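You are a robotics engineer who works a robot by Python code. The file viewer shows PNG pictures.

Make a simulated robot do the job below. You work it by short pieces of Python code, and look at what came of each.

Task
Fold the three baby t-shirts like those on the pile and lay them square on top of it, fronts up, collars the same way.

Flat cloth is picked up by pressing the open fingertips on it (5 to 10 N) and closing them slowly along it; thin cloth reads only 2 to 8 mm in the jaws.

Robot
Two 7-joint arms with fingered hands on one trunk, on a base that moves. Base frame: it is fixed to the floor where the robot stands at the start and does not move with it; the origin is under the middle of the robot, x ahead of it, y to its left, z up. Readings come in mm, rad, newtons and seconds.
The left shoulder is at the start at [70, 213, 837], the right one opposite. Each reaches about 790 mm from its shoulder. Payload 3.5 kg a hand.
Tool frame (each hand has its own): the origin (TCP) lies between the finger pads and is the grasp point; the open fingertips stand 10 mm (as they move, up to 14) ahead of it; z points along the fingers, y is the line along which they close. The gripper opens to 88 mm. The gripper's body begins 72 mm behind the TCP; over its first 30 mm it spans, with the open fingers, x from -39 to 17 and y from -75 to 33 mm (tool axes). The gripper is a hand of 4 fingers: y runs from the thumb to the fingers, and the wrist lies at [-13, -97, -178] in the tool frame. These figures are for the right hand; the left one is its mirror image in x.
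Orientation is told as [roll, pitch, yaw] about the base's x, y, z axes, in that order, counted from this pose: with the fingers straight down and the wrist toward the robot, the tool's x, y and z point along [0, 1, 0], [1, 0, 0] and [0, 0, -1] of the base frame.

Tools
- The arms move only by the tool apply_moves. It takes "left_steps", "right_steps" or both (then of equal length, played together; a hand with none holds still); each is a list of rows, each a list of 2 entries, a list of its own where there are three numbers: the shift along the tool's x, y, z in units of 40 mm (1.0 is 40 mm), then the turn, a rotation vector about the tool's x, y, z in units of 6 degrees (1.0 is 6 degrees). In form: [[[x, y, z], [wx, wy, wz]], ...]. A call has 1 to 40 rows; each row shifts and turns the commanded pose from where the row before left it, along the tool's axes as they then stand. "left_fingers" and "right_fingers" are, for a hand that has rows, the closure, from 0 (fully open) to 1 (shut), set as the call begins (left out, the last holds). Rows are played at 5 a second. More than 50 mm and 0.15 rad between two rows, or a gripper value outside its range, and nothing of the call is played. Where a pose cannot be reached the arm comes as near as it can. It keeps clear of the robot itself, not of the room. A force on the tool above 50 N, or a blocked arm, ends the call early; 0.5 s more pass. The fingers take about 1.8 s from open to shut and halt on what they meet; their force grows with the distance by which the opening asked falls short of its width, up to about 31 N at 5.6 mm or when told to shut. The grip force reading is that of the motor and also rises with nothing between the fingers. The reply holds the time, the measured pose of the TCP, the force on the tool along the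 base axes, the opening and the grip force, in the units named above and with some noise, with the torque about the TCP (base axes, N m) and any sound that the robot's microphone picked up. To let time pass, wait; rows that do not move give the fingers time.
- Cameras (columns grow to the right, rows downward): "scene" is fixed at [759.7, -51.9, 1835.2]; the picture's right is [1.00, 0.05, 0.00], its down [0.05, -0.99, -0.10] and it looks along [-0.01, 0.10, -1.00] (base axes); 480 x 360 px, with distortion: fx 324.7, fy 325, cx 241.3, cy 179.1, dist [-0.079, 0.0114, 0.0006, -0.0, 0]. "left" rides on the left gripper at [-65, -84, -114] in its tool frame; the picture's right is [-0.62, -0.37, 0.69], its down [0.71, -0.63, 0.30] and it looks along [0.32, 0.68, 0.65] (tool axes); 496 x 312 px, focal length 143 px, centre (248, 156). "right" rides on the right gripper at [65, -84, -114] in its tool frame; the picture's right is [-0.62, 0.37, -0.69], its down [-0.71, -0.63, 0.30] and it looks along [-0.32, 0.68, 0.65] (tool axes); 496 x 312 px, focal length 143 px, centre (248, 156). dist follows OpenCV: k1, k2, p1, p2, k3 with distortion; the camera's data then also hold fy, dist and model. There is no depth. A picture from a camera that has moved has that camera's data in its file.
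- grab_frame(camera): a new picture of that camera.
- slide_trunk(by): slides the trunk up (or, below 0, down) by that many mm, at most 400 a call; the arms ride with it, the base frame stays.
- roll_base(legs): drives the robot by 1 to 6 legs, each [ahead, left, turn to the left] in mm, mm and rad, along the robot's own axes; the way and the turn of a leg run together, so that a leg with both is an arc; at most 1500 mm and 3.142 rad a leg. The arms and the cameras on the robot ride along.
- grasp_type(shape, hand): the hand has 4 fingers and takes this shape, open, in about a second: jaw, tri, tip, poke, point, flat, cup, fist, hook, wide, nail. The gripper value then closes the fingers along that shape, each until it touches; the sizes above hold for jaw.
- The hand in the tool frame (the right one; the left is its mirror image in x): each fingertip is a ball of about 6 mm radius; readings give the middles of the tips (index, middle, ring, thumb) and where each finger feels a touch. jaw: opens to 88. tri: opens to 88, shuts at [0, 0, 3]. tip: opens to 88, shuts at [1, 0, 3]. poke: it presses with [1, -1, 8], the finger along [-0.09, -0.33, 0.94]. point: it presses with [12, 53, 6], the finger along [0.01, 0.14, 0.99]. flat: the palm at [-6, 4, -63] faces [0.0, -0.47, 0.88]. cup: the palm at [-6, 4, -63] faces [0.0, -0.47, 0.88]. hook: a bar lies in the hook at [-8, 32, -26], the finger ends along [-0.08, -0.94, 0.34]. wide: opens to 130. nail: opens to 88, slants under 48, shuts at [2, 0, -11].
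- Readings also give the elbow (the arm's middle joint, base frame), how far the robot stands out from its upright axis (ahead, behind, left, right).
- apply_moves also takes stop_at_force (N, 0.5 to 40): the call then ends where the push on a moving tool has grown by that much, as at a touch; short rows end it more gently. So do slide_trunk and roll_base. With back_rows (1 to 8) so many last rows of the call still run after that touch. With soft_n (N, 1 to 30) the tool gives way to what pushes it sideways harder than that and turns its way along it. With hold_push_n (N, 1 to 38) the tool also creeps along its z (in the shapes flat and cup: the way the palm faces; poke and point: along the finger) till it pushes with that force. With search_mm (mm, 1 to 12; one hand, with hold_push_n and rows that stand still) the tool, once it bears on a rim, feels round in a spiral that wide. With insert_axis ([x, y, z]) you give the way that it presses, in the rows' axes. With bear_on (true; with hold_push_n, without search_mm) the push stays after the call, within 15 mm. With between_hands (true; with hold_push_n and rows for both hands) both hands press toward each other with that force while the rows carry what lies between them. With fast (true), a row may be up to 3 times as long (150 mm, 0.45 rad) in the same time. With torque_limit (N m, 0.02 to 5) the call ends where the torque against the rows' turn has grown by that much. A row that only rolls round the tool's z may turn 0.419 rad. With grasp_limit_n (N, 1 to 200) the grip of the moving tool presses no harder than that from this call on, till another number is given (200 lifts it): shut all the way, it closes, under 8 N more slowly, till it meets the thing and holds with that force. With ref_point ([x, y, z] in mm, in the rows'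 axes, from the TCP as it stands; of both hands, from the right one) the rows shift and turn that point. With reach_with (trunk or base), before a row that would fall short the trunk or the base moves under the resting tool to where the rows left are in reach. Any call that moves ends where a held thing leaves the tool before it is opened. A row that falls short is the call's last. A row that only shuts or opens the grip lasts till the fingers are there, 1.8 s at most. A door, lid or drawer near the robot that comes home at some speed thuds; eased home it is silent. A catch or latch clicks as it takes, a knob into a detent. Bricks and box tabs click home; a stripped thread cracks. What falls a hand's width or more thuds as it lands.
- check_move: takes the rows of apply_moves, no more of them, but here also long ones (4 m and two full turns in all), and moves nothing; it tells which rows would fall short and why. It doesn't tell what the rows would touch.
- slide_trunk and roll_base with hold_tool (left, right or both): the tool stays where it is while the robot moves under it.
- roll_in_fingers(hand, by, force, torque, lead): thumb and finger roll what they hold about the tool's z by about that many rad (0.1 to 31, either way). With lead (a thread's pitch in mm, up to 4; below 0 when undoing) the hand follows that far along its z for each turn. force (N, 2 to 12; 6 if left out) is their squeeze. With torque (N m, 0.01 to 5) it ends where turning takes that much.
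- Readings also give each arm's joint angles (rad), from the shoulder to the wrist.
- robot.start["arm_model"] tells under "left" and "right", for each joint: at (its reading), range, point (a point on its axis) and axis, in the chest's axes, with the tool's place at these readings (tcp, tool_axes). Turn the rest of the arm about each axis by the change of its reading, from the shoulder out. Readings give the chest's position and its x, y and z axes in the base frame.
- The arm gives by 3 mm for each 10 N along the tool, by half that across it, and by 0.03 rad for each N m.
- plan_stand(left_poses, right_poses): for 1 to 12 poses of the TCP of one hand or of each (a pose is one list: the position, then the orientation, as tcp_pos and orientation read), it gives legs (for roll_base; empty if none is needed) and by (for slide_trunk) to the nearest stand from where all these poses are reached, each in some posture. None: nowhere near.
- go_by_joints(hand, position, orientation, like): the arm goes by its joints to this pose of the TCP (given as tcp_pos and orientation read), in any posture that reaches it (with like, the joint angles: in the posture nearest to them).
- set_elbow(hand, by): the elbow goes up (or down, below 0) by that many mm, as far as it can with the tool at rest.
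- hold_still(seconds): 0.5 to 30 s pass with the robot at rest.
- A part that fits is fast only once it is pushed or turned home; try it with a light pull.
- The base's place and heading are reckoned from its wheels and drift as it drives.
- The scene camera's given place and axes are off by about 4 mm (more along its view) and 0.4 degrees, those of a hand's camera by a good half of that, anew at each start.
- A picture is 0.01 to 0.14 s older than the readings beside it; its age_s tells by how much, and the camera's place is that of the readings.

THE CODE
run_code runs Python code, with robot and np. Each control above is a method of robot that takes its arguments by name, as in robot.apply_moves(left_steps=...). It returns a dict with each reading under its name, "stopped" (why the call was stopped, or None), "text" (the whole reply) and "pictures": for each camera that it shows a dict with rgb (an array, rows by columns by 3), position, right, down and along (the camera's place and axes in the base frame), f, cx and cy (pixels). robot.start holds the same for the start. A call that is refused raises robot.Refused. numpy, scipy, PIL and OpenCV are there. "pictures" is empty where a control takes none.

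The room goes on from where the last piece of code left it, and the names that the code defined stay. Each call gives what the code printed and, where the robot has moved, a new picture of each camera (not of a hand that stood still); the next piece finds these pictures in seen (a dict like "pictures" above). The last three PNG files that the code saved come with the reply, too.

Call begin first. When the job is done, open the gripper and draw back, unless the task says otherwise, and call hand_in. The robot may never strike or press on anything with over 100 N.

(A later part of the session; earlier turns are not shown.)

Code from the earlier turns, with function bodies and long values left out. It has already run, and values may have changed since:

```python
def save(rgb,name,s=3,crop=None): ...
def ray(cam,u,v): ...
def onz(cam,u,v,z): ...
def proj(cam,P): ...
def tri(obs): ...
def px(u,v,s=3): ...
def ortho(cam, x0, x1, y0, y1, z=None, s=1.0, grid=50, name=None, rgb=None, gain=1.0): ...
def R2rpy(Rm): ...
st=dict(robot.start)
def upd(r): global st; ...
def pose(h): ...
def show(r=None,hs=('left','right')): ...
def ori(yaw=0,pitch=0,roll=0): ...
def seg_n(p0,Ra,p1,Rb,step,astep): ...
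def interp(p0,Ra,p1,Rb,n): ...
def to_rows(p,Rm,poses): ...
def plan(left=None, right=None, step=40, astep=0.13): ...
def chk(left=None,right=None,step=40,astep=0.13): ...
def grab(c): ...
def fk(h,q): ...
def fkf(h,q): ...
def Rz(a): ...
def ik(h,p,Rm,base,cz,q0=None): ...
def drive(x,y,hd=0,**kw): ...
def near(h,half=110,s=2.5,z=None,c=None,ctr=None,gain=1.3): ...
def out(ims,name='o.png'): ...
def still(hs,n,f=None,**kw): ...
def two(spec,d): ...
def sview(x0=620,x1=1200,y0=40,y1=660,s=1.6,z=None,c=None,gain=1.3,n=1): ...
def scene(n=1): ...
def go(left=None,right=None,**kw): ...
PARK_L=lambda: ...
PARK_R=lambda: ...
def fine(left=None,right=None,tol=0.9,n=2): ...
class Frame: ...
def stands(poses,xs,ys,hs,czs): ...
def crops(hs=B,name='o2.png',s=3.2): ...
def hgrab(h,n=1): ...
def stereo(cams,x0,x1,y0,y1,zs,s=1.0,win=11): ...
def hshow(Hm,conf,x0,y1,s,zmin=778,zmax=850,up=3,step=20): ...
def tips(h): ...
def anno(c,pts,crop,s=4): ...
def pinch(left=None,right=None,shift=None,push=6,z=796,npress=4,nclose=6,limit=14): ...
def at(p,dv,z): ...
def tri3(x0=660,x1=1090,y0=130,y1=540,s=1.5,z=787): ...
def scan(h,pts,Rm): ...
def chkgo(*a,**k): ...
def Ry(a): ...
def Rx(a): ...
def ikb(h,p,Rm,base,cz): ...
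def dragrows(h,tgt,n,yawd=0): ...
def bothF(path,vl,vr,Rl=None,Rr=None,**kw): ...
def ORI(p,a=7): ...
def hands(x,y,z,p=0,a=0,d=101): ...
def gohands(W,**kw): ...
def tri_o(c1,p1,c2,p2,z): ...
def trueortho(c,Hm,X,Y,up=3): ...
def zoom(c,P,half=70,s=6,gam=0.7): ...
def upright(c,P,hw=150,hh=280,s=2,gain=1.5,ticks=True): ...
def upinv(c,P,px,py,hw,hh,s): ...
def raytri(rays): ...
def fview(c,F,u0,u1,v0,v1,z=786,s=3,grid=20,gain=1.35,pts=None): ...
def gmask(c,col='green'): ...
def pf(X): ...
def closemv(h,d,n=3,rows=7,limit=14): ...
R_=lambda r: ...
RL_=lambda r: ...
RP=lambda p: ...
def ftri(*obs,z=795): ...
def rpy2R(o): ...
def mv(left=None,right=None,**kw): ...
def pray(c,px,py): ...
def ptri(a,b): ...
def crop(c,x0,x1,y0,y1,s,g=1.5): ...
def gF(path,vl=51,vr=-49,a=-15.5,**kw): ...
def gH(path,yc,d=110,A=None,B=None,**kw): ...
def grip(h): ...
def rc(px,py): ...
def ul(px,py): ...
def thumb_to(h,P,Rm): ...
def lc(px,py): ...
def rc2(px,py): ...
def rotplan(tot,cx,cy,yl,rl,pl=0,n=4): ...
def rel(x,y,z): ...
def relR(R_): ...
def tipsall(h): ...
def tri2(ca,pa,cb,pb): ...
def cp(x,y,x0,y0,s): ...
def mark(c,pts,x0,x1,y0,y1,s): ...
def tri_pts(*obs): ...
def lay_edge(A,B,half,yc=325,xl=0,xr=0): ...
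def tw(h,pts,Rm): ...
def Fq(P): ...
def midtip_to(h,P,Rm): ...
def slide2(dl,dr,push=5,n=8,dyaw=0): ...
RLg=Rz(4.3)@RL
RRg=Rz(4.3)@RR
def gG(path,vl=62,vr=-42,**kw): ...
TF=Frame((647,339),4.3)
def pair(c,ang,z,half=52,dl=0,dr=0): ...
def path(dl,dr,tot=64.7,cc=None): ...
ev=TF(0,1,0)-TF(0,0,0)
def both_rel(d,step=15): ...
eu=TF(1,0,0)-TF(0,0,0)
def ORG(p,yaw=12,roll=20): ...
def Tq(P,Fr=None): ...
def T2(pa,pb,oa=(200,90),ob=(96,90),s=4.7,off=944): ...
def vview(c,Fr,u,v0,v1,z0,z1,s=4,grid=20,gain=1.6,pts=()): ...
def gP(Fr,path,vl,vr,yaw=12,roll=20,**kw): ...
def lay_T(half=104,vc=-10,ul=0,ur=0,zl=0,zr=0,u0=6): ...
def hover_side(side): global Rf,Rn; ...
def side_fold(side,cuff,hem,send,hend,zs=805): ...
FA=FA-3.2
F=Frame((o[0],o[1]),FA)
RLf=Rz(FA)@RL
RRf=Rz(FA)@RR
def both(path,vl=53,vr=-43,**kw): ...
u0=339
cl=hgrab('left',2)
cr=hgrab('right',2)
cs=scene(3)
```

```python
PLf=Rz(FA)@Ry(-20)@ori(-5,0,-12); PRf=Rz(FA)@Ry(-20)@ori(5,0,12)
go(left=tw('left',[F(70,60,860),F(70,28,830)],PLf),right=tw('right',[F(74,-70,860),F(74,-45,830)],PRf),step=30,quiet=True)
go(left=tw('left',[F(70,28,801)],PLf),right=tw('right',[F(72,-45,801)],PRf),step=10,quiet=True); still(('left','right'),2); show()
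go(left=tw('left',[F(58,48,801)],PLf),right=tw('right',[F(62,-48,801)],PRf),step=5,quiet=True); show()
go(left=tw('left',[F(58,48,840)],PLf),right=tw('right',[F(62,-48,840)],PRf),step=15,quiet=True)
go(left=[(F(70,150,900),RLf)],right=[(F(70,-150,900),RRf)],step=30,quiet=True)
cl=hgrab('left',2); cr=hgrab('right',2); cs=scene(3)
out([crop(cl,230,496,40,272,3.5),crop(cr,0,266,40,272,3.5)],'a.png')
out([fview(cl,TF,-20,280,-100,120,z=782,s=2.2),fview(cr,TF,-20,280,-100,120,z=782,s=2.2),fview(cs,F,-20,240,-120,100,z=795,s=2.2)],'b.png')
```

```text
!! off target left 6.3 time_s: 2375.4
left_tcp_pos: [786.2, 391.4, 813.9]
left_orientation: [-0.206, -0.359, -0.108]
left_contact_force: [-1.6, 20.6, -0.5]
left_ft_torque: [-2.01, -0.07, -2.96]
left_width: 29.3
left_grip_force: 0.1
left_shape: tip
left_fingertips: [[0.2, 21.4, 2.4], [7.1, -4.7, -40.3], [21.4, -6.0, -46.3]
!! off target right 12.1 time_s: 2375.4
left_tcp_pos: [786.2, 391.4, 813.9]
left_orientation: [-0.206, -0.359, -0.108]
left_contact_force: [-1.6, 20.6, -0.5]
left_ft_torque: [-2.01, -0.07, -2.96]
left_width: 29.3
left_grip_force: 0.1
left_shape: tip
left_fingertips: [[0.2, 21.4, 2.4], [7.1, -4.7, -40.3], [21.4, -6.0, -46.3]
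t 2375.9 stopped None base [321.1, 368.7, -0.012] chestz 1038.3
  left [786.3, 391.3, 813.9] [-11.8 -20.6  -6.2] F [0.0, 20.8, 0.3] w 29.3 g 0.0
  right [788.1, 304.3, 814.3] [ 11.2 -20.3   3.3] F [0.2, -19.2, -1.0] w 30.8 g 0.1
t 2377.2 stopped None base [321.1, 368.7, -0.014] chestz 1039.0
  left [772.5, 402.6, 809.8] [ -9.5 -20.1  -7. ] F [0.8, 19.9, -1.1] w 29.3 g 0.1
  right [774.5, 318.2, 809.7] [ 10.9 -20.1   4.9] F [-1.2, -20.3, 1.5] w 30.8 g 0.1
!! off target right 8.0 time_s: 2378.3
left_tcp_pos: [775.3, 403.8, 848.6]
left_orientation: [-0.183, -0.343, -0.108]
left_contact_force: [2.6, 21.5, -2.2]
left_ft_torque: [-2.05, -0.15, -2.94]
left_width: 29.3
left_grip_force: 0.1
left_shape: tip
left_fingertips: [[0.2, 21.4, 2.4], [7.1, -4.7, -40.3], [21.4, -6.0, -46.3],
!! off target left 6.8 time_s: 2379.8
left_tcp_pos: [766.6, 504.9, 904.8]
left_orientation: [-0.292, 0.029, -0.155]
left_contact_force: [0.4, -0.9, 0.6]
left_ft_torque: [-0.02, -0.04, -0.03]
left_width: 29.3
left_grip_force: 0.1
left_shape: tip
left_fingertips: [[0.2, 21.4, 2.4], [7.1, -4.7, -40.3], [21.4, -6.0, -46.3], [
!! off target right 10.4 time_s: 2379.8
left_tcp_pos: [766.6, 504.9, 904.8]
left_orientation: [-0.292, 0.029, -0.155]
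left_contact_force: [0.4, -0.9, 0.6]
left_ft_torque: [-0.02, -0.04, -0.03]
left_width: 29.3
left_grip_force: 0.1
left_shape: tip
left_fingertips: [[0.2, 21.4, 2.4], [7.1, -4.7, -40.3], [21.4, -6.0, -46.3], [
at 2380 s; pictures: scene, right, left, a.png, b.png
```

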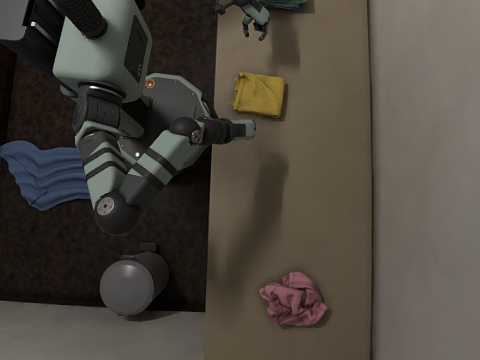

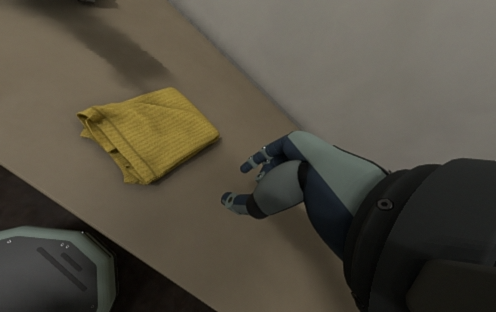

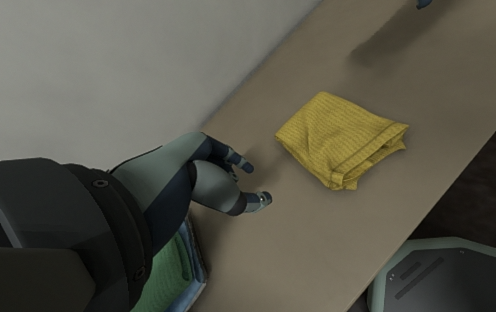

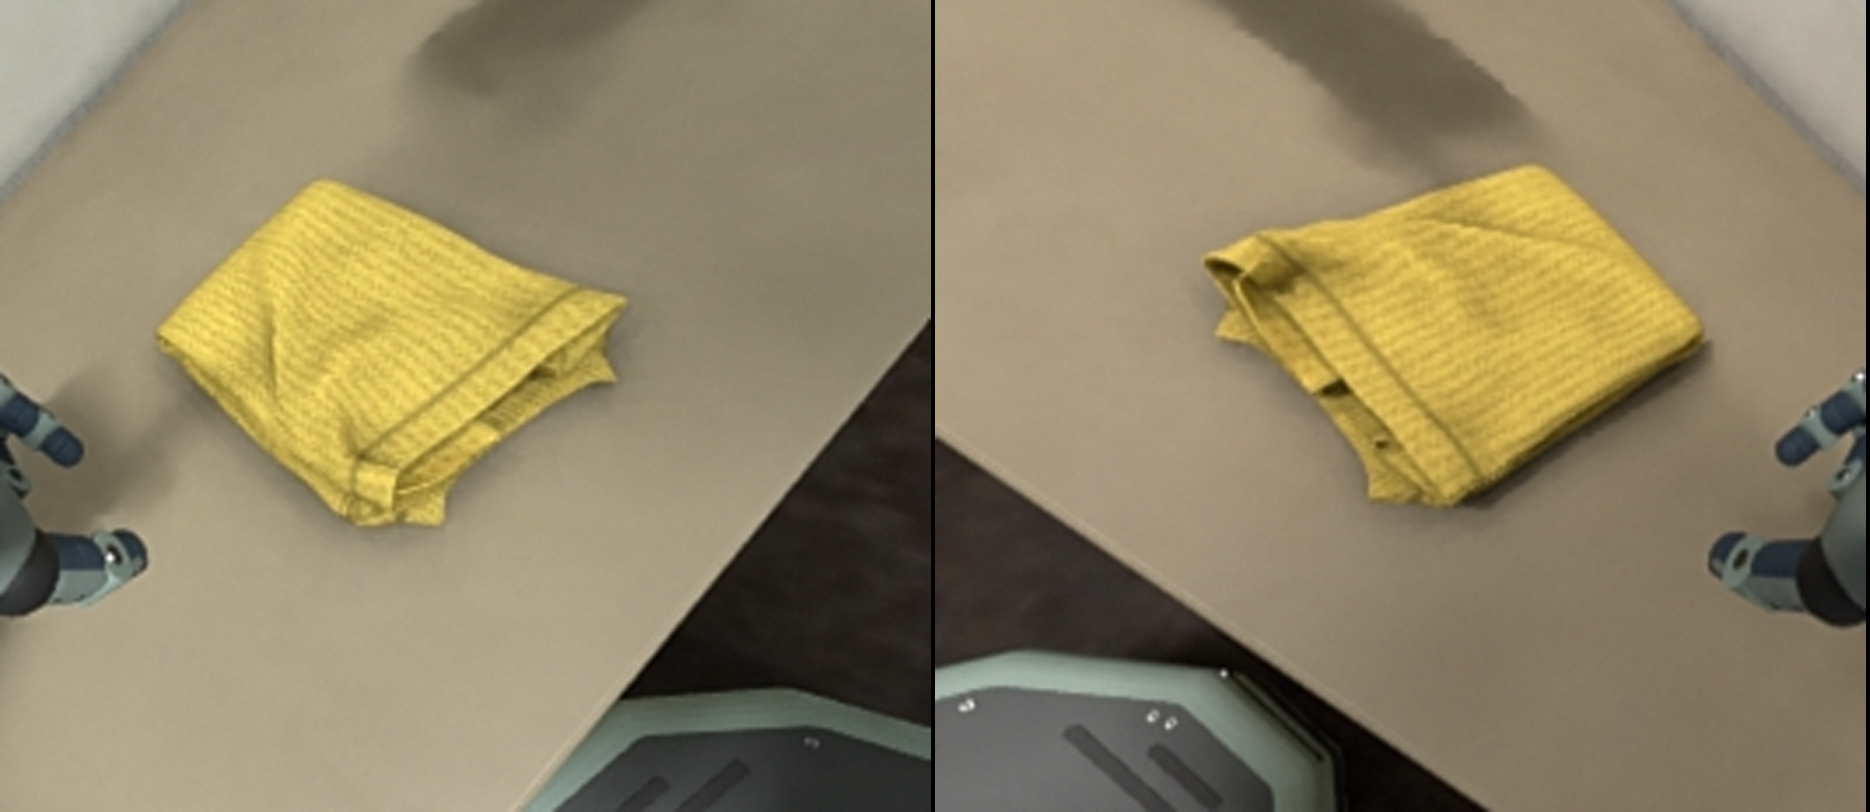

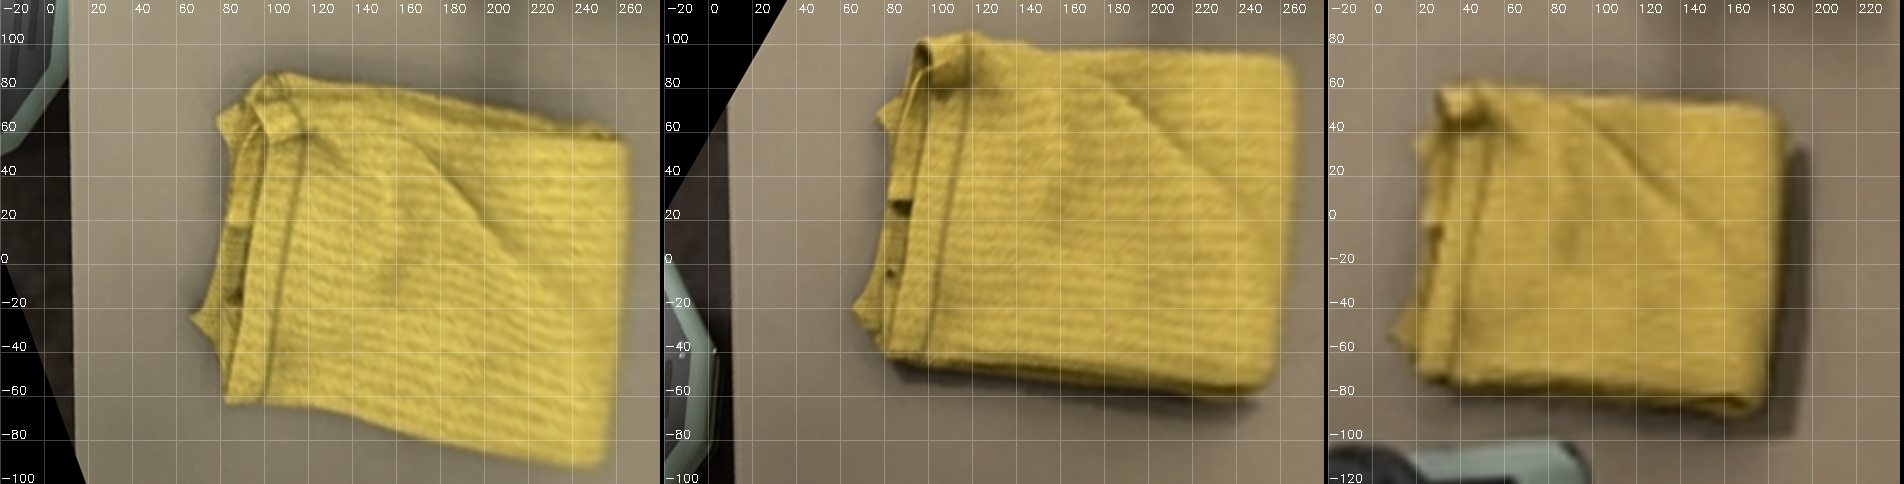

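```python
import time, inspect
r=robot.hold_still(seconds=0.5); upd(r)
show()
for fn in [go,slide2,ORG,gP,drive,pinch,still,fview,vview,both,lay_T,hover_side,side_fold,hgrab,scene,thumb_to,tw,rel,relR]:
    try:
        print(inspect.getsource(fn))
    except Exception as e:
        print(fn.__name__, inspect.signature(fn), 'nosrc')
```

```text
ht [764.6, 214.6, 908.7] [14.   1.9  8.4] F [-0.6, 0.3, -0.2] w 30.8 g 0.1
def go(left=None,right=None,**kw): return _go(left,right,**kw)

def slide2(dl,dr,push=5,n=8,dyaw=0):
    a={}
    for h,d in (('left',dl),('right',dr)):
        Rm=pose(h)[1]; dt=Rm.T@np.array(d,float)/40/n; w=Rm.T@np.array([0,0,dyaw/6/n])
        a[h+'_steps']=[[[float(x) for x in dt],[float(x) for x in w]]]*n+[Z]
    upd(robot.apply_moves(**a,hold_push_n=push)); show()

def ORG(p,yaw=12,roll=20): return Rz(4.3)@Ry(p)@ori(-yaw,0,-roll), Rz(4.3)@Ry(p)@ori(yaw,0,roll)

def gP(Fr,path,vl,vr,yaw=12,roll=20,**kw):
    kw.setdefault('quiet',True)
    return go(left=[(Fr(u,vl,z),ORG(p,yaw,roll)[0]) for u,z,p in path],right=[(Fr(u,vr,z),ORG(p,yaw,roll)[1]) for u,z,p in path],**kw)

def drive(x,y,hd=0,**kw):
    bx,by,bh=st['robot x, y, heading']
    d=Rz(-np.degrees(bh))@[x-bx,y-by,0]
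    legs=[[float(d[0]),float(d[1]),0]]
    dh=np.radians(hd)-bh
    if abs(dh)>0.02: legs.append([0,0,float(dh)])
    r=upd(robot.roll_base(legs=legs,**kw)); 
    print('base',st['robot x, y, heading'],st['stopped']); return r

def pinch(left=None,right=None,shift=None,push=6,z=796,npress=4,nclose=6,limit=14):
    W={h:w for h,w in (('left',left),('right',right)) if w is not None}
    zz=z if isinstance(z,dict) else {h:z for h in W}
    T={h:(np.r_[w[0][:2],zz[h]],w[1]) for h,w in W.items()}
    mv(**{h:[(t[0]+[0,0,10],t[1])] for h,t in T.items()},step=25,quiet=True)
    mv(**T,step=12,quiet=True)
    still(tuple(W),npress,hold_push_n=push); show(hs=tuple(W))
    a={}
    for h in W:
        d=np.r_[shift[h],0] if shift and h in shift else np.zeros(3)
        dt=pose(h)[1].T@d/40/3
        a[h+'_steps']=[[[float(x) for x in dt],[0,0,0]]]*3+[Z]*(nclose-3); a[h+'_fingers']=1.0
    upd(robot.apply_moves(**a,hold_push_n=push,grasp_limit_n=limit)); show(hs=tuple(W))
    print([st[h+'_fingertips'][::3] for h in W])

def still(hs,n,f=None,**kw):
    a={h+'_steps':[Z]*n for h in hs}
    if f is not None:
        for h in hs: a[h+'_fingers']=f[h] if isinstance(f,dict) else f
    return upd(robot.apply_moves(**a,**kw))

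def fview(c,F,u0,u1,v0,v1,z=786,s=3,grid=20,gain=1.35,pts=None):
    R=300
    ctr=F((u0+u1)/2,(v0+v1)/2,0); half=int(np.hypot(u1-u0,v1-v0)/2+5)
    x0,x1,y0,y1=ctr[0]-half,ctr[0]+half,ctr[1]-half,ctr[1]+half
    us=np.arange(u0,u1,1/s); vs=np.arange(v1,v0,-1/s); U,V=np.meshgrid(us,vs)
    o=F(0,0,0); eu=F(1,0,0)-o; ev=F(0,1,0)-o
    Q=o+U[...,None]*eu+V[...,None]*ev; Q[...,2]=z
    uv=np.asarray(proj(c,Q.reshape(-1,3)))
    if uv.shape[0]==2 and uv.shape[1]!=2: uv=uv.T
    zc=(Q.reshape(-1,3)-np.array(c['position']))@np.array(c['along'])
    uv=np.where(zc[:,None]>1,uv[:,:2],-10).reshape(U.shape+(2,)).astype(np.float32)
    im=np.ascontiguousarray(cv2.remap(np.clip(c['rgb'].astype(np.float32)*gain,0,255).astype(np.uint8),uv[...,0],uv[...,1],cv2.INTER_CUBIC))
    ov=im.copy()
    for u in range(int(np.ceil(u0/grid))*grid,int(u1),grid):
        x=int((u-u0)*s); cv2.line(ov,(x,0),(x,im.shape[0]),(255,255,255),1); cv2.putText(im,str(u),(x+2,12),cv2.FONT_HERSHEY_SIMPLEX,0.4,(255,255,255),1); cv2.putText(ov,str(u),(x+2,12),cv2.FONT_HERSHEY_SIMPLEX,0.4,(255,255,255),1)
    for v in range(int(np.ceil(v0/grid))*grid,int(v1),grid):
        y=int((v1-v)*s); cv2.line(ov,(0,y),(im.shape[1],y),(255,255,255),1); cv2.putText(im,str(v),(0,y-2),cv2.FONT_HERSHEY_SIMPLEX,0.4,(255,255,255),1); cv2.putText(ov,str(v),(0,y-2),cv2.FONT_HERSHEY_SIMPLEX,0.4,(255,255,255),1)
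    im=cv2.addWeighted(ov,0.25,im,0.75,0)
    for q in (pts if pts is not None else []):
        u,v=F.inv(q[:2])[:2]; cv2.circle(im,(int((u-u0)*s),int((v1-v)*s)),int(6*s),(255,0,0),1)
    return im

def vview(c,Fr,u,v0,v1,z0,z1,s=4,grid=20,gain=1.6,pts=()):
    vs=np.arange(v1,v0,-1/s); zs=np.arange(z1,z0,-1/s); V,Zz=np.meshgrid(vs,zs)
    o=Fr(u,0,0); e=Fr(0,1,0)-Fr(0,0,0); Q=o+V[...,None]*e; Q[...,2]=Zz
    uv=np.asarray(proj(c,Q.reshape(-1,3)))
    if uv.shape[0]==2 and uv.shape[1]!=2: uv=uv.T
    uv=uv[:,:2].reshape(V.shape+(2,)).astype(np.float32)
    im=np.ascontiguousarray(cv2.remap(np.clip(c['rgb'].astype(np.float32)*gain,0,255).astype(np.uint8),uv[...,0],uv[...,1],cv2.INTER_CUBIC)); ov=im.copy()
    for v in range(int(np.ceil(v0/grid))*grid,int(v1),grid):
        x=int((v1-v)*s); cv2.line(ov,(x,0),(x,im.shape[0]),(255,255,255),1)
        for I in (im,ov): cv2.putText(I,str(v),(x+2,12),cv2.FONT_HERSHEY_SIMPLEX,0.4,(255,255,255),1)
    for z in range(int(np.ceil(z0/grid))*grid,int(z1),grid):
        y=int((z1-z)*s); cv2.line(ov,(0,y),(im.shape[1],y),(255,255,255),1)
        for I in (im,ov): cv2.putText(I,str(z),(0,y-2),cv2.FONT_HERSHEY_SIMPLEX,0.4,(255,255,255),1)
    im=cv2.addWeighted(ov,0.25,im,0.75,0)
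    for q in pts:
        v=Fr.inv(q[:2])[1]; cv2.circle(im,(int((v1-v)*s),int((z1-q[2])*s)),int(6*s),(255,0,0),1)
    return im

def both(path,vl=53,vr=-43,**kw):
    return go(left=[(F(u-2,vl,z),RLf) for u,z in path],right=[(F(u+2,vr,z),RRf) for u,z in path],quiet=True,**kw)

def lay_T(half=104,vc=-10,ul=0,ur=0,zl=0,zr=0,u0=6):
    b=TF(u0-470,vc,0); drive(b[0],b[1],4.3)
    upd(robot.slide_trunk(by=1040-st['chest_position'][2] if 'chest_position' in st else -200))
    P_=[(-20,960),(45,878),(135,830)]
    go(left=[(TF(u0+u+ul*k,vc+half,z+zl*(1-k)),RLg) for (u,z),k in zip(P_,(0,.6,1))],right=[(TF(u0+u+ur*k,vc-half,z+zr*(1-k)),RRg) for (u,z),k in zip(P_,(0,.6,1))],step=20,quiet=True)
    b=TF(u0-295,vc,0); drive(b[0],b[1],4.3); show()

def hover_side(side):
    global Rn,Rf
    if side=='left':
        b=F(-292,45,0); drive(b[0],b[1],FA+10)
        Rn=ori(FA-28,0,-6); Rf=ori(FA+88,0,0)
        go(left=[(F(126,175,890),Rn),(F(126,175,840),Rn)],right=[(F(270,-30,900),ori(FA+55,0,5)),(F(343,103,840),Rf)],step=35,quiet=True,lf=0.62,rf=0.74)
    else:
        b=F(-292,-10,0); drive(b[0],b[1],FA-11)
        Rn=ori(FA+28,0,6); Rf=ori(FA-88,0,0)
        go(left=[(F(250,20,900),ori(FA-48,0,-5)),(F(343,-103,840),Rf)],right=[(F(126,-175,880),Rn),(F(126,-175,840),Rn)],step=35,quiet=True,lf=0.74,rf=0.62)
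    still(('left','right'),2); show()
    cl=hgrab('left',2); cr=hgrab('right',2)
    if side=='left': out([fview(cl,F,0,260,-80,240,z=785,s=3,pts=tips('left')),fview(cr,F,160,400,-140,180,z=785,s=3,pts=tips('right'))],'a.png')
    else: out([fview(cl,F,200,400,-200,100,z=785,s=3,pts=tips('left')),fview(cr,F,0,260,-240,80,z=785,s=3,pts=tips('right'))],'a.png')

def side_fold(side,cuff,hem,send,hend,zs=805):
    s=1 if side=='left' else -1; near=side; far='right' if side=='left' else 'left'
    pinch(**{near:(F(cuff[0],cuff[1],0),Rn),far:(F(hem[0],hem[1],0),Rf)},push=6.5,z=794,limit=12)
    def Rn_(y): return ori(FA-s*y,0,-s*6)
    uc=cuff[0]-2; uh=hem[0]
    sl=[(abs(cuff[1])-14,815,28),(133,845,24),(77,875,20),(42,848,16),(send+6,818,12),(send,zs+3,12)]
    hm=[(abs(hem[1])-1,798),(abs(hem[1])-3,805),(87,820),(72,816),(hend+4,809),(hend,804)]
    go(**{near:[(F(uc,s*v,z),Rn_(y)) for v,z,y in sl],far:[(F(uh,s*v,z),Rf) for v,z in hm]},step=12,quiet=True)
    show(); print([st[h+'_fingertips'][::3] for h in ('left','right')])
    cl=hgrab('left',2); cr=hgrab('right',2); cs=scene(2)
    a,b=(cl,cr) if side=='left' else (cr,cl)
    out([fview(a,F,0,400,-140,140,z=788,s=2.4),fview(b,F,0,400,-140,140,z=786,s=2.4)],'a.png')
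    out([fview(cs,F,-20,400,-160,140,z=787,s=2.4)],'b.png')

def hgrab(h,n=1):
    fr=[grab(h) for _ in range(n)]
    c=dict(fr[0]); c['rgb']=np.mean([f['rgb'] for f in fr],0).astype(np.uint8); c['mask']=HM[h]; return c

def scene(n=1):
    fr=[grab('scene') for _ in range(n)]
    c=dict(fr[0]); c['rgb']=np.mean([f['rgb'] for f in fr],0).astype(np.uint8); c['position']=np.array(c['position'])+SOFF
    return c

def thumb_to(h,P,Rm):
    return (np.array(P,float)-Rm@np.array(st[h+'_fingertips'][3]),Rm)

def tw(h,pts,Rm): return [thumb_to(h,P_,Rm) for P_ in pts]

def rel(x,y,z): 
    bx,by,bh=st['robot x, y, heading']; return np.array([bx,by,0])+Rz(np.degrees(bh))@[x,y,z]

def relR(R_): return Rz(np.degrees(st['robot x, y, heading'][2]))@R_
at 2380 s; pictures: scene
```

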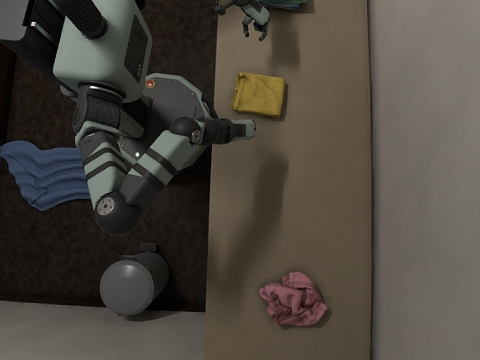

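```python
show(); print(st['robot x, y, heading'])
b=TF(-345,20,0); drive(b[0],b[1],4.3)
go(left=[(TF(100,20+75,900),RLg)],right=[(TF(100,20-75,900),RRg)],step=25,quiet=True); show()
cl=hgrab('left',2); cr=hgrab('right',2); cs=scene(2)
out([fview(cl,TF,-20,280,-100,140,z=795,s=3),fview(cr,TF,-20,280,-100,140,z=795,s=3)],'a.png')
out([fview(cs,TF,-20,280,-100,140,z=795,s=3)],'b.png')
```

```text
t 2380.3 stopped None base [321.1, 368.7, -0.012] chestz 1038.0
  left [766.6, 504.6, 904.5] [-16.6   1.5  -8.8] F [0.7, -0.5, 0.4] w 29.3 g 0.1
  right [764.6, 214.6, 908.7] [14.   1.9  8.4] F [-0.6, 0.3, -0.2] w 30.8 g 0.1
[321.1, 368.7, -0.012]
base [308.8, 333.2, 0.068] None
t 2383.4 stopped None base [308.8, 333.2, 0.068] chestz 1036.8
  left [740.2, 442.3, 901.9] [-20.1   0.2  -7.7] F [-0.6, 0.4, -0.3] w 29.3 g 0.0
  right [750.1, 292.3, 899.8] [19.9  0.2 16.3] F [0.5, 0.4, -0.1] w 30.8 g 0.1
at 2383 s; pictures: scene, right, left, a.png, b.png
```

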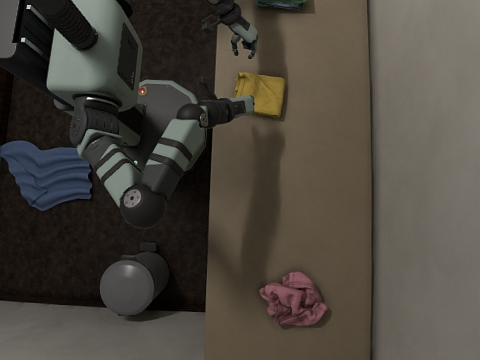

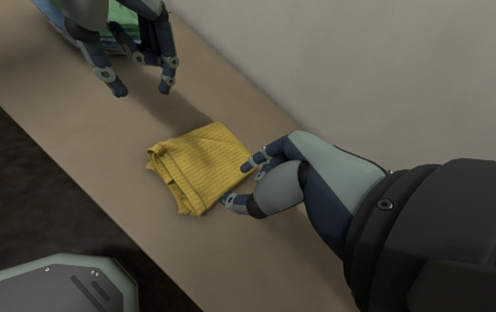

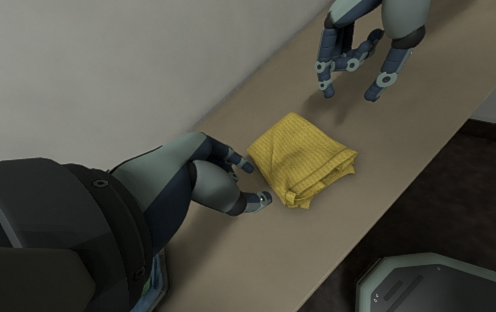

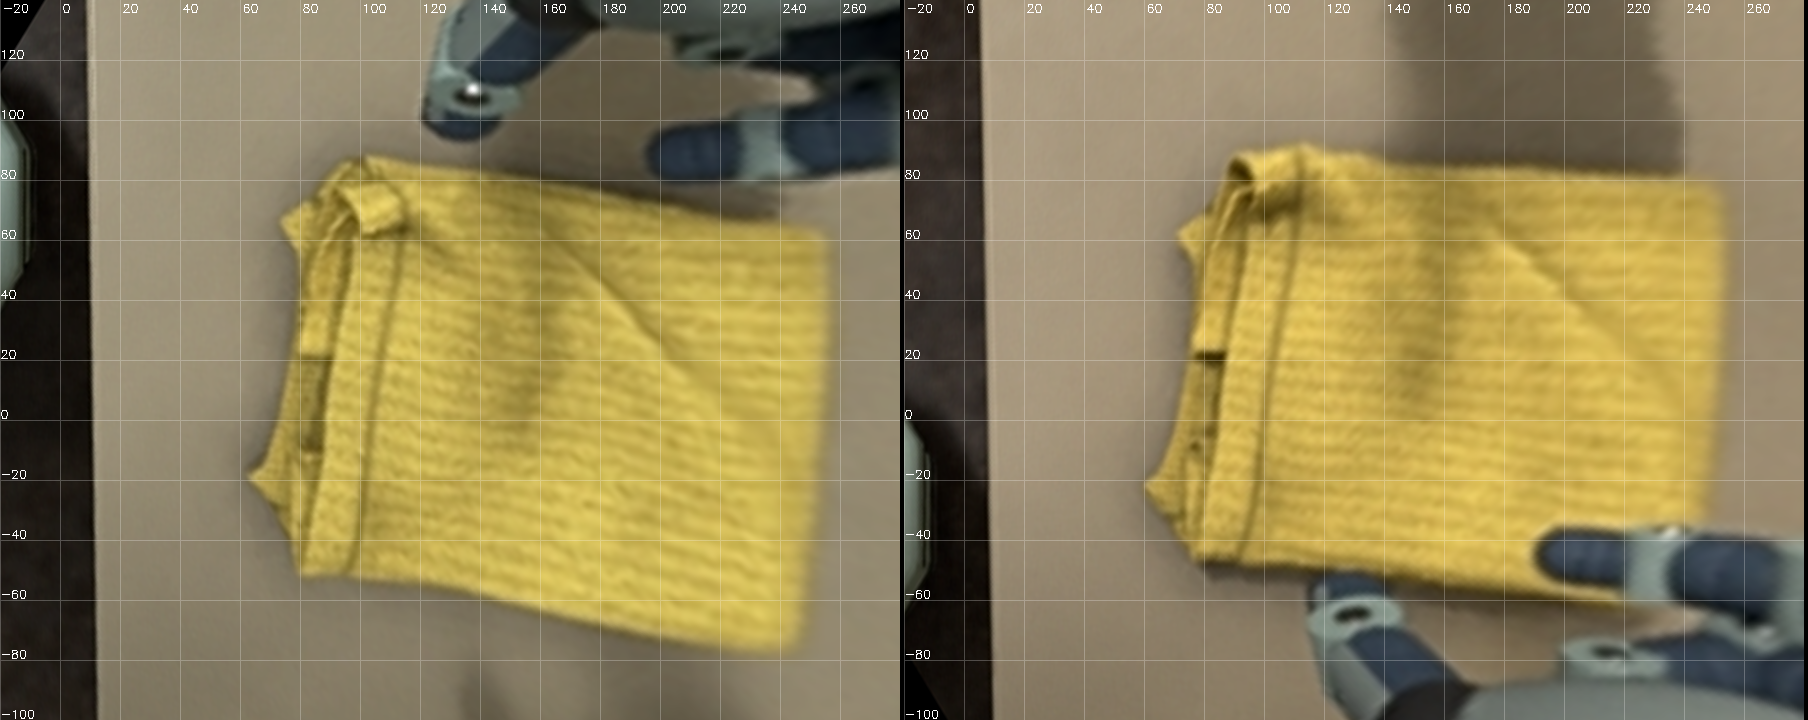

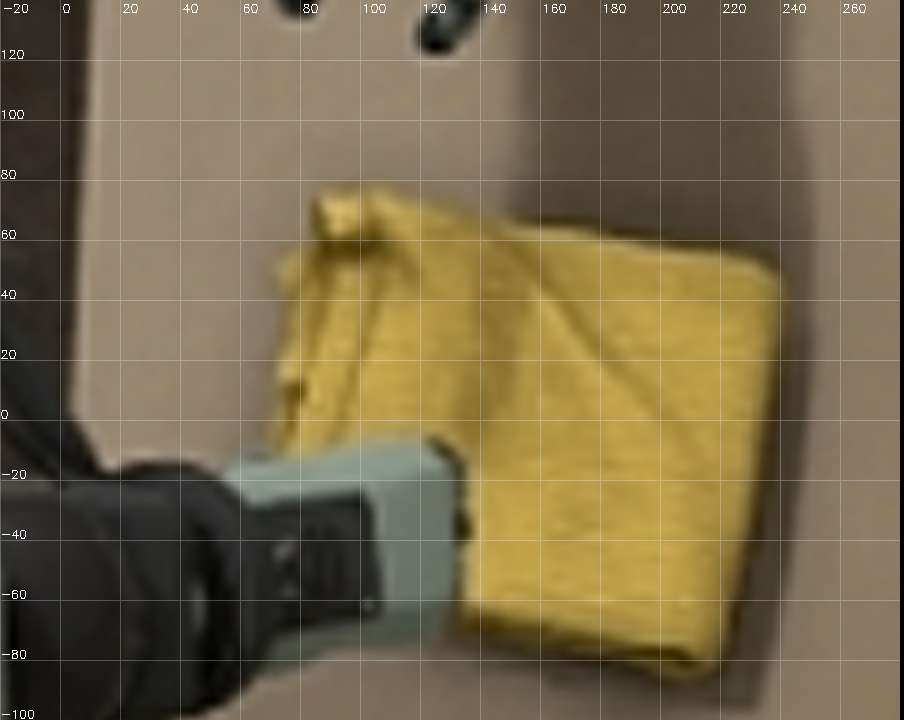

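```python
RLs=Rz(-6.5)@RLg; RRs=Rz(-6.5)@RRg
go(left=[(TF(140,61,850),RLs)],right=[(TF(130,-34,850),RRs)],step=20,quiet=True,lf=0.97,rf=0.97)
still(('left','right'),4)
go(left=[(TF(140,61,806),RLs)],right=[(TF(130,-34,806),RRs)],step=12,quiet=True); show()
still(('left','right'),8,hold_push_n=5.5); show()
slide2(-eu*60,-eu*50,push=5.5,n=8,dyaw=6.5)
cl=hgrab('left',2); cr=hgrab('right',2)
out([fview(cl,TF,-60,240,-100,140,z=795,s=3,pts=tips('left')),fview(cr,TF,-60,240,-100,140,z=795,s=3,pts=tips('right'))],'a.png')
print(Tq(pose('left')[0],TF),Tq(pose('right')[0],TF))
```

```text
t 2387.0 stopped None base [308.8, 333.2, 0.068] chestz 1036.3
  left [782.1, 409.8, 804.7] [-20.3  -0.1 -14.3] F [-0.5, -0.1, 0.0] w 2.2 g 0.1
  right [780.2, 313.7, 804.0] [19.9  0.   9.7] F [1.2, -0.1, 1.4] w 3.8 g 0.0
t 2389.1 stopped None base [308.8, 333.2, 0.068] chestz 1035.8
  left [781.1, 408.0, 796.5] [-20.3  -0.1 -14.3] F [-0.1, 0.0, 1.3] w 6.2 g 11.9
  right [779.7, 318.0, 797.3] [19.9 -0.2  9.7] F [-0.9, -1.0, 4.0] w 0.0 g 0.1
t 2391.4 stopped None base [308.8, 333.2, 0.068] chestz 1035.9
  left [722.2, 400.2, 795.4] [-20.4  -0.2  -7.6] F [1.1, 0.0, 4.1] w 3.4 g 7.0
  right [729.8, 313.4, 794.5] [20.3 -0.2 16.4] F [1.2, 0.4, 4.3] w 4.7 g 12.1
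[ 79.6  55.4 795.4] [ 80.6 -31.7 794.5]
at 2392 s; pictures: scene, right, left, a.png
```

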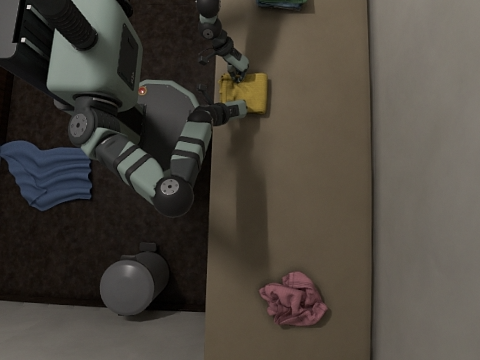

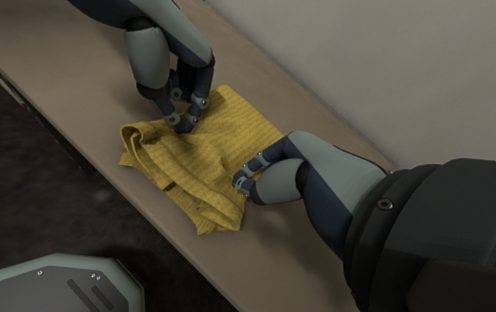

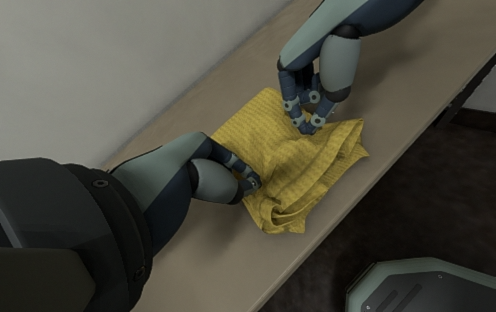

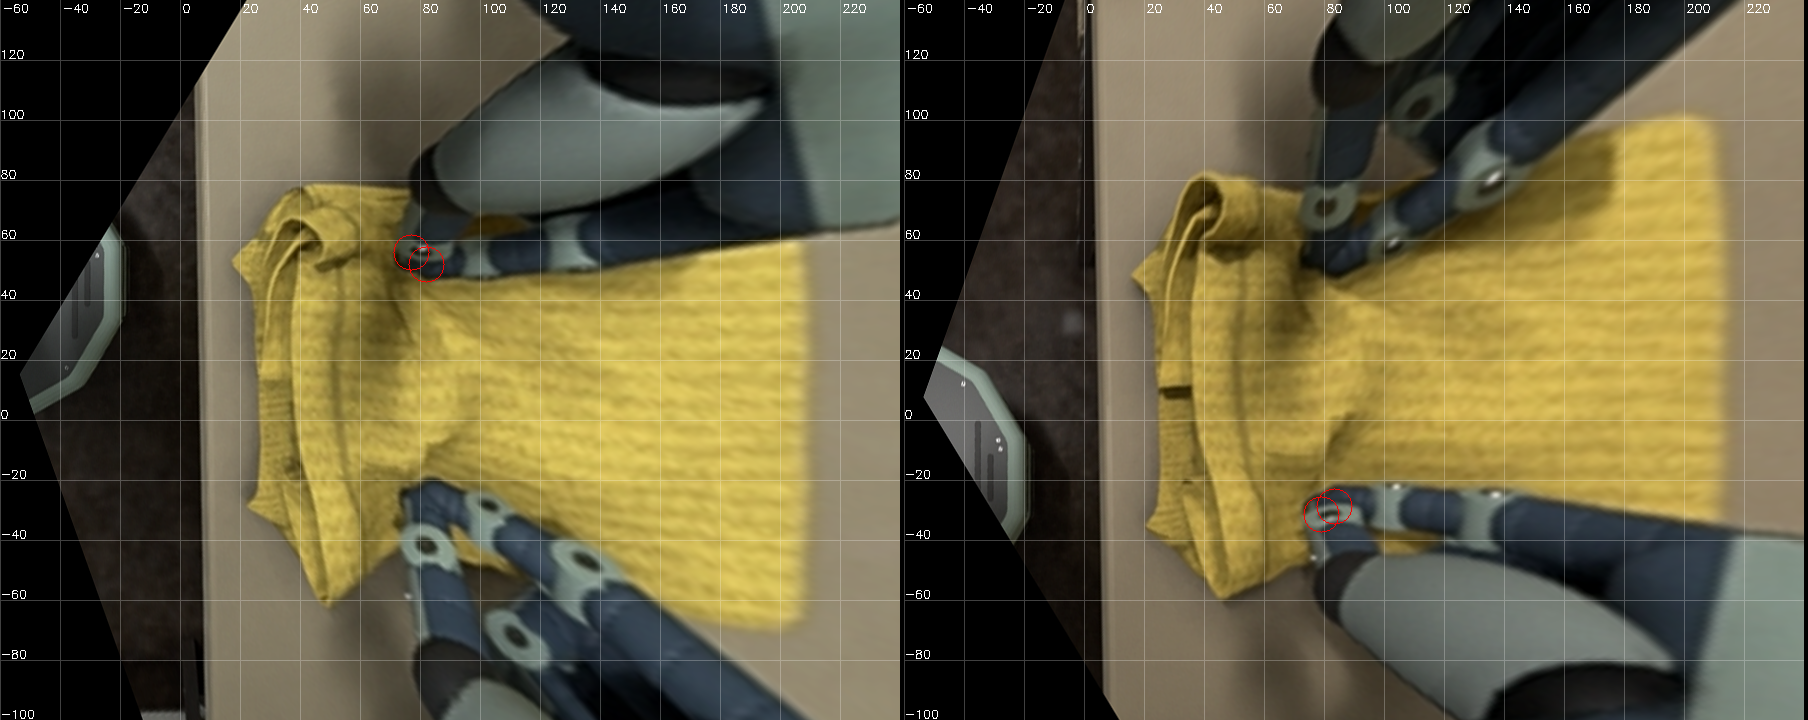

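```python
slide2(-eu*52+ev*4,-eu*56-ev*4,push=5.5,n=8,dyaw=0)
print(Tq(pose('left')[0],TF),Tq(pose('right')[0],TF))
pl,pr=pose('left')[0],pose('right')[0]
go(left=[(pl+[0,0,7],RLg)],right=[(pr+[0,0,7],RRg)],step=3,quiet=True,lf=0.82,rf=0.82)
go(left=[(pl+[0,0,25],RLg),(pl+ev*15+[0,0,80],RLg)],right=[(pr+[0,0,25],RRg),(pr-ev*15+[0,0,80],RRg)],step=12,quiet=True); show()
cl=hgrab('left',2); cr=hgrab('right',2)
out([fview(cl,TF,-80,220,-100,140,z=790,s=3,pts=tips('left')),fview(cr,TF,-80,220,-100,140,z=790,s=3,pts=tips('right'))],'a.png')
```

```text
t 2393.8 stopped None base [308.8, 333.2, 0.068] chestz 1035.9
  left [670.6, 399.3, 796.3] [-20.5  -0.3  -7.8] F [1.4, 0.7, 7.7] w 0.0 g 1.0
  right [674.8, 305.8, 793.2] [20.4 -0.2 16.4] F [0.8, -0.2, 5.3] w 4.7 g 11.8
[ 28.1  58.4 796.3] [ 25.2 -35.2 793.2]
NOT MOVED: left hand would fall short: row 2, 3 (row 2: joint 4 at its end (1 is at the shoulder); short by 10.0 mm and 0.0 rad; the last pose is in reach with the trunk moved by -100.0 mm; with reach_with the robot looks for a place from which the rows are in reach)
right hand would fall short: row 1, 2, 3 (row 1: joint 4 at its end (1 is at the shoulder); short by 10.0 mm and 0.0 rad; the last pose is in reach with the trunk moved by -100.0 mm; with reach_with the robot looks for a place from which the rows are in reach)
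left fingertips at the last pose, as now bent (base frame): [[685.0, 411.0, 872.0], [670.0, 436.0, 910.0], [669.0, 451.0, 912.0], [653.0, 416.0, 872.0]]
right fingertips at the last pose, as now bent (base frame): [[690.0, 297.0, 869.0], [677.0, 271.0, 907.0], [679.0, 255.0, 910.0], [656.0, 287.0, 870.0]]
Traceback (most recent call last):
  File "code440", line 5, in <module>
    go(left=[(pl+[0,0,25],RLg),(pl+ev*15+[0,0,80],RLg)],right=[(pr+[0,0,25],RRg),(pr-ev*15+[0,0,80],RRg)],step=12,quiet=True); show()
    ~~^^^^^^^^^^^^^^^^^^^^^^^^^^^^^^^^^^^^^^^^^^^^^^^^^^^^^^^^^^^^^^^^^^^^^^^^^^^^^^^^^^^^^^^^^^^^^^^^^^^^^^^^^^^^^^^^^^^^^^^
  File "code23", line 3, in go
    def go(left=None,right=None,**kw): return _go(left,right,**kw)
                                              ~~~^^^^^^^^^^^^^^^^^
  File "code18", line 12, in go
    if not c.startswith('every'): print('NOT MOVED:',c); raise RuntimeError('unreachable')
                                                         ^^^^^^^^^^^^^^^^^^^^^^^^^^^^^^^^^
RuntimeError: unreachable
at 2395 s; pictures: scene, right, left
```

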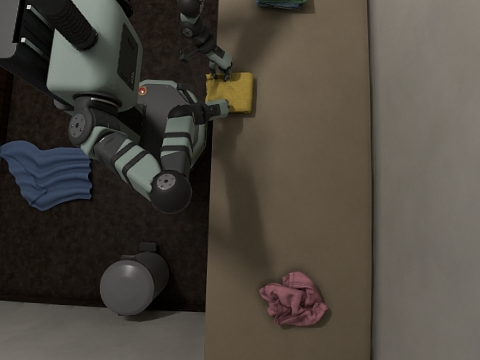

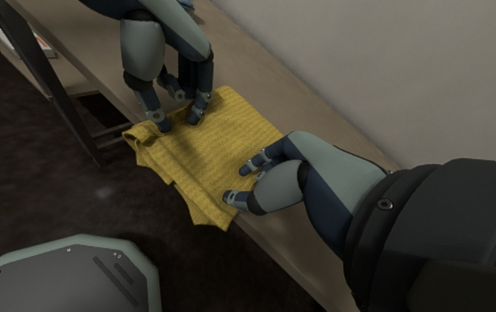

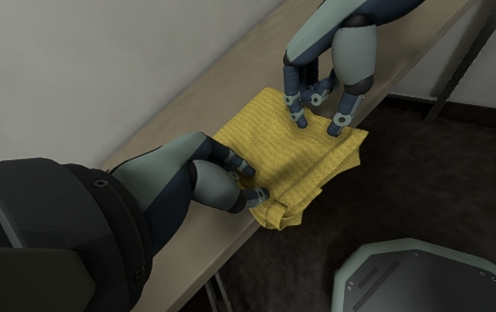

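```python
upd(robot.slide_trunk(by=80)); show()
cl=hgrab('left',2); cr=hgrab('right',2)
out([fview(cl,TF,-80,220,-100,140,z=790,s=3,pts=tips('left')),fview(cr,TF,-80,220,-100,140,z=790,s=3,pts=tips('right'))],'a.png')
```

```text
t 2396.7 stopped the held thing left the tool; the commanded pose is now the measured one base [308.9, 333.2, 0.068] chestz 1059.7
  left [672.4, 400.9, 823.1] [-19.7   0.1  -7.7] F [0.6, -0.5, 0.3] w 14.7 g 0.0
  right [676.1, 304.9, 823.4] [19.9  0.2 16.3] F [0.6, -1.0, 0.2] w 16.9 g 0.1
at 2397 s; pictures: scene, right, left, a.png
```

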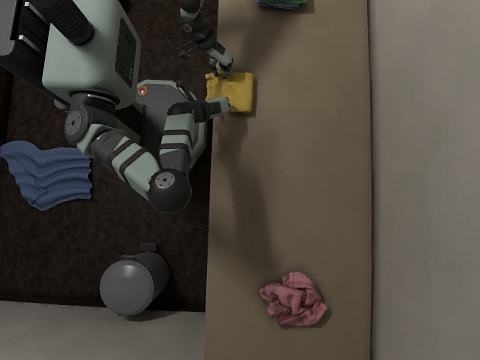

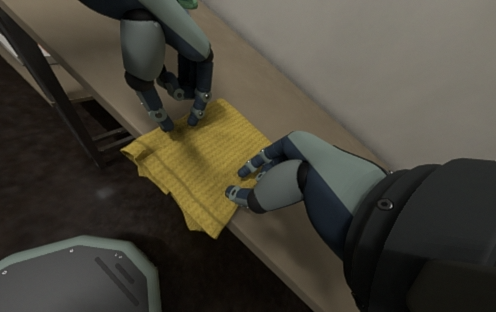

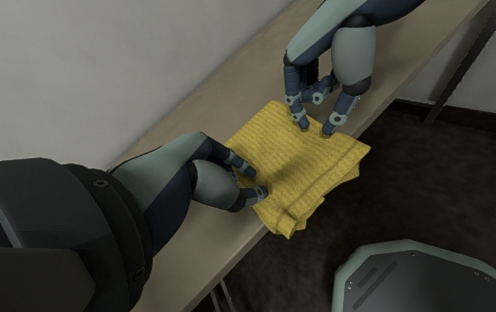

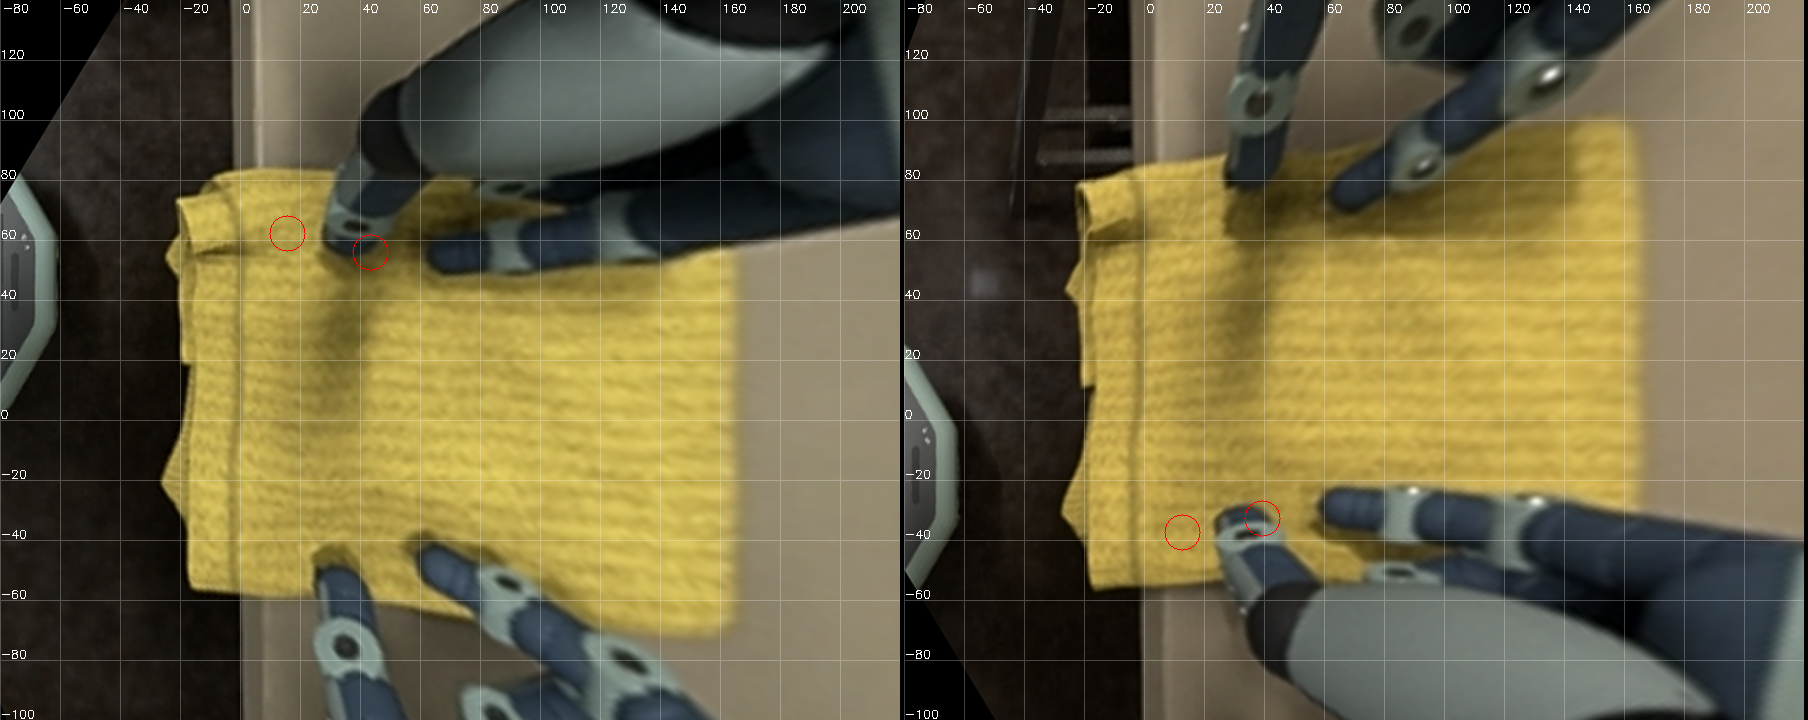

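```python
upd(robot.slide_trunk(by=25))
b=TF(-390,13,0); drive(b[0],b[1],4.3)
go(left=[(TF(56,61,840),RLg)],right=[(TF(56,-35,840),RRg)],step=20,quiet=True,lf=0.97,rf=0.97)
still(('left','right'),2)
go(left=[(TF(56,62,803),RLg)],right=[(TF(56,-36,803),RRg)],step=12,quiet=True); show()
still(('left','right'),7,hold_push_n=5.5); show()
slide2(-eu*21+ev*2,-eu*21-ev*2,push=5.5,n=5,dyaw=0)
pl,pr=pose('left')[0],pose('right')[0]
print(Tq(pl,TF),Tq(pr,TF))
go(left=[(pl+[0,0,7],RLg)],right=[(pr+[0,0,7],RRg)],step=3,quiet=True,lf=0.82,rf=0.82)
upd(robot.slide_trunk(by=30)); show()
upd(robot.slide_trunk(by=1180-st['chest_position'][2])); show()
cl=hgrab('left',2); cr=hgrab('right',2)
out([fview(cl,TF,-80,220,-100,140,z=790,s=3),fview(cr,TF,-80,220,-100,140,z=790,s=3)],'a.png')
```

```text
base [251.3, 323.9, 0.072] None
t 2402.4 stopped None base [251.3, 323.8, 0.072] chestz 1084.4
  left [697.5, 404.3, 804.1] [-20.1  -0.1  -7.7] F [0.6, -0.4, 1.3] w 0.0 g 0.0
  right [703.5, 307.6, 802.8] [20.4  0.1 15.9] F [0.2, -0.3, 0.8] w 3.3 g 0.1
t 2404.3 stopped None base [251.3, 323.8, 0.072] chestz 1084.4
  left [698.5, 402.8, 798.9] [-20.1  -0.2  -7.7] F [0.8, 0.2, 2.0] w 5.9 g 11.9
  right [705.0, 310.2, 797.9] [20.6 -0.3 15.8] F [0.2, -0.9, 4.4] w 1.7 g 0.1
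t 2406.0 stopped None base [251.3, 323.8, 0.072] chestz 1084.5
  left [675.8, 401.5, 797.9] [-20.1  -0.1  -7.7] F [1.3, -0.8, 5.5] w 1.4 g 3.0
  right [682.6, 307.4, 795.7] [20.6 -0.3 15.8] F [0.9, -0.1, 6.2] w 0.0 g 1.4
[ 33.4  60.2 797.9] [ 33.1 -34.2 795.7]
t 2408.4 stopped the held thing left the tool; the commanded pose is now the measured one base [251.3, 323.8, 0.072] chestz 1103.9
  left [675.9, 402.8, 826.1] [-19.7   0.1  -7.7] F [0.5, -0.9, -0.2] w 15.8 g 0.1
  right [682.8, 308.2, 823.7] [20.1  0.1 16.2] F [0.1, -0.8, 0.0] w 14.9 g 0.0
Traceback (most recent call last):
  File "code442", line 12, in <module>
    upd(robot.slide_trunk(by=1180-st['chest_position'][2])); show()
                                  ~~^^^^^^^^^^^^^^^^^^
KeyError: 'chest_position'
at 2408 s; pictures: scene, right, left
```

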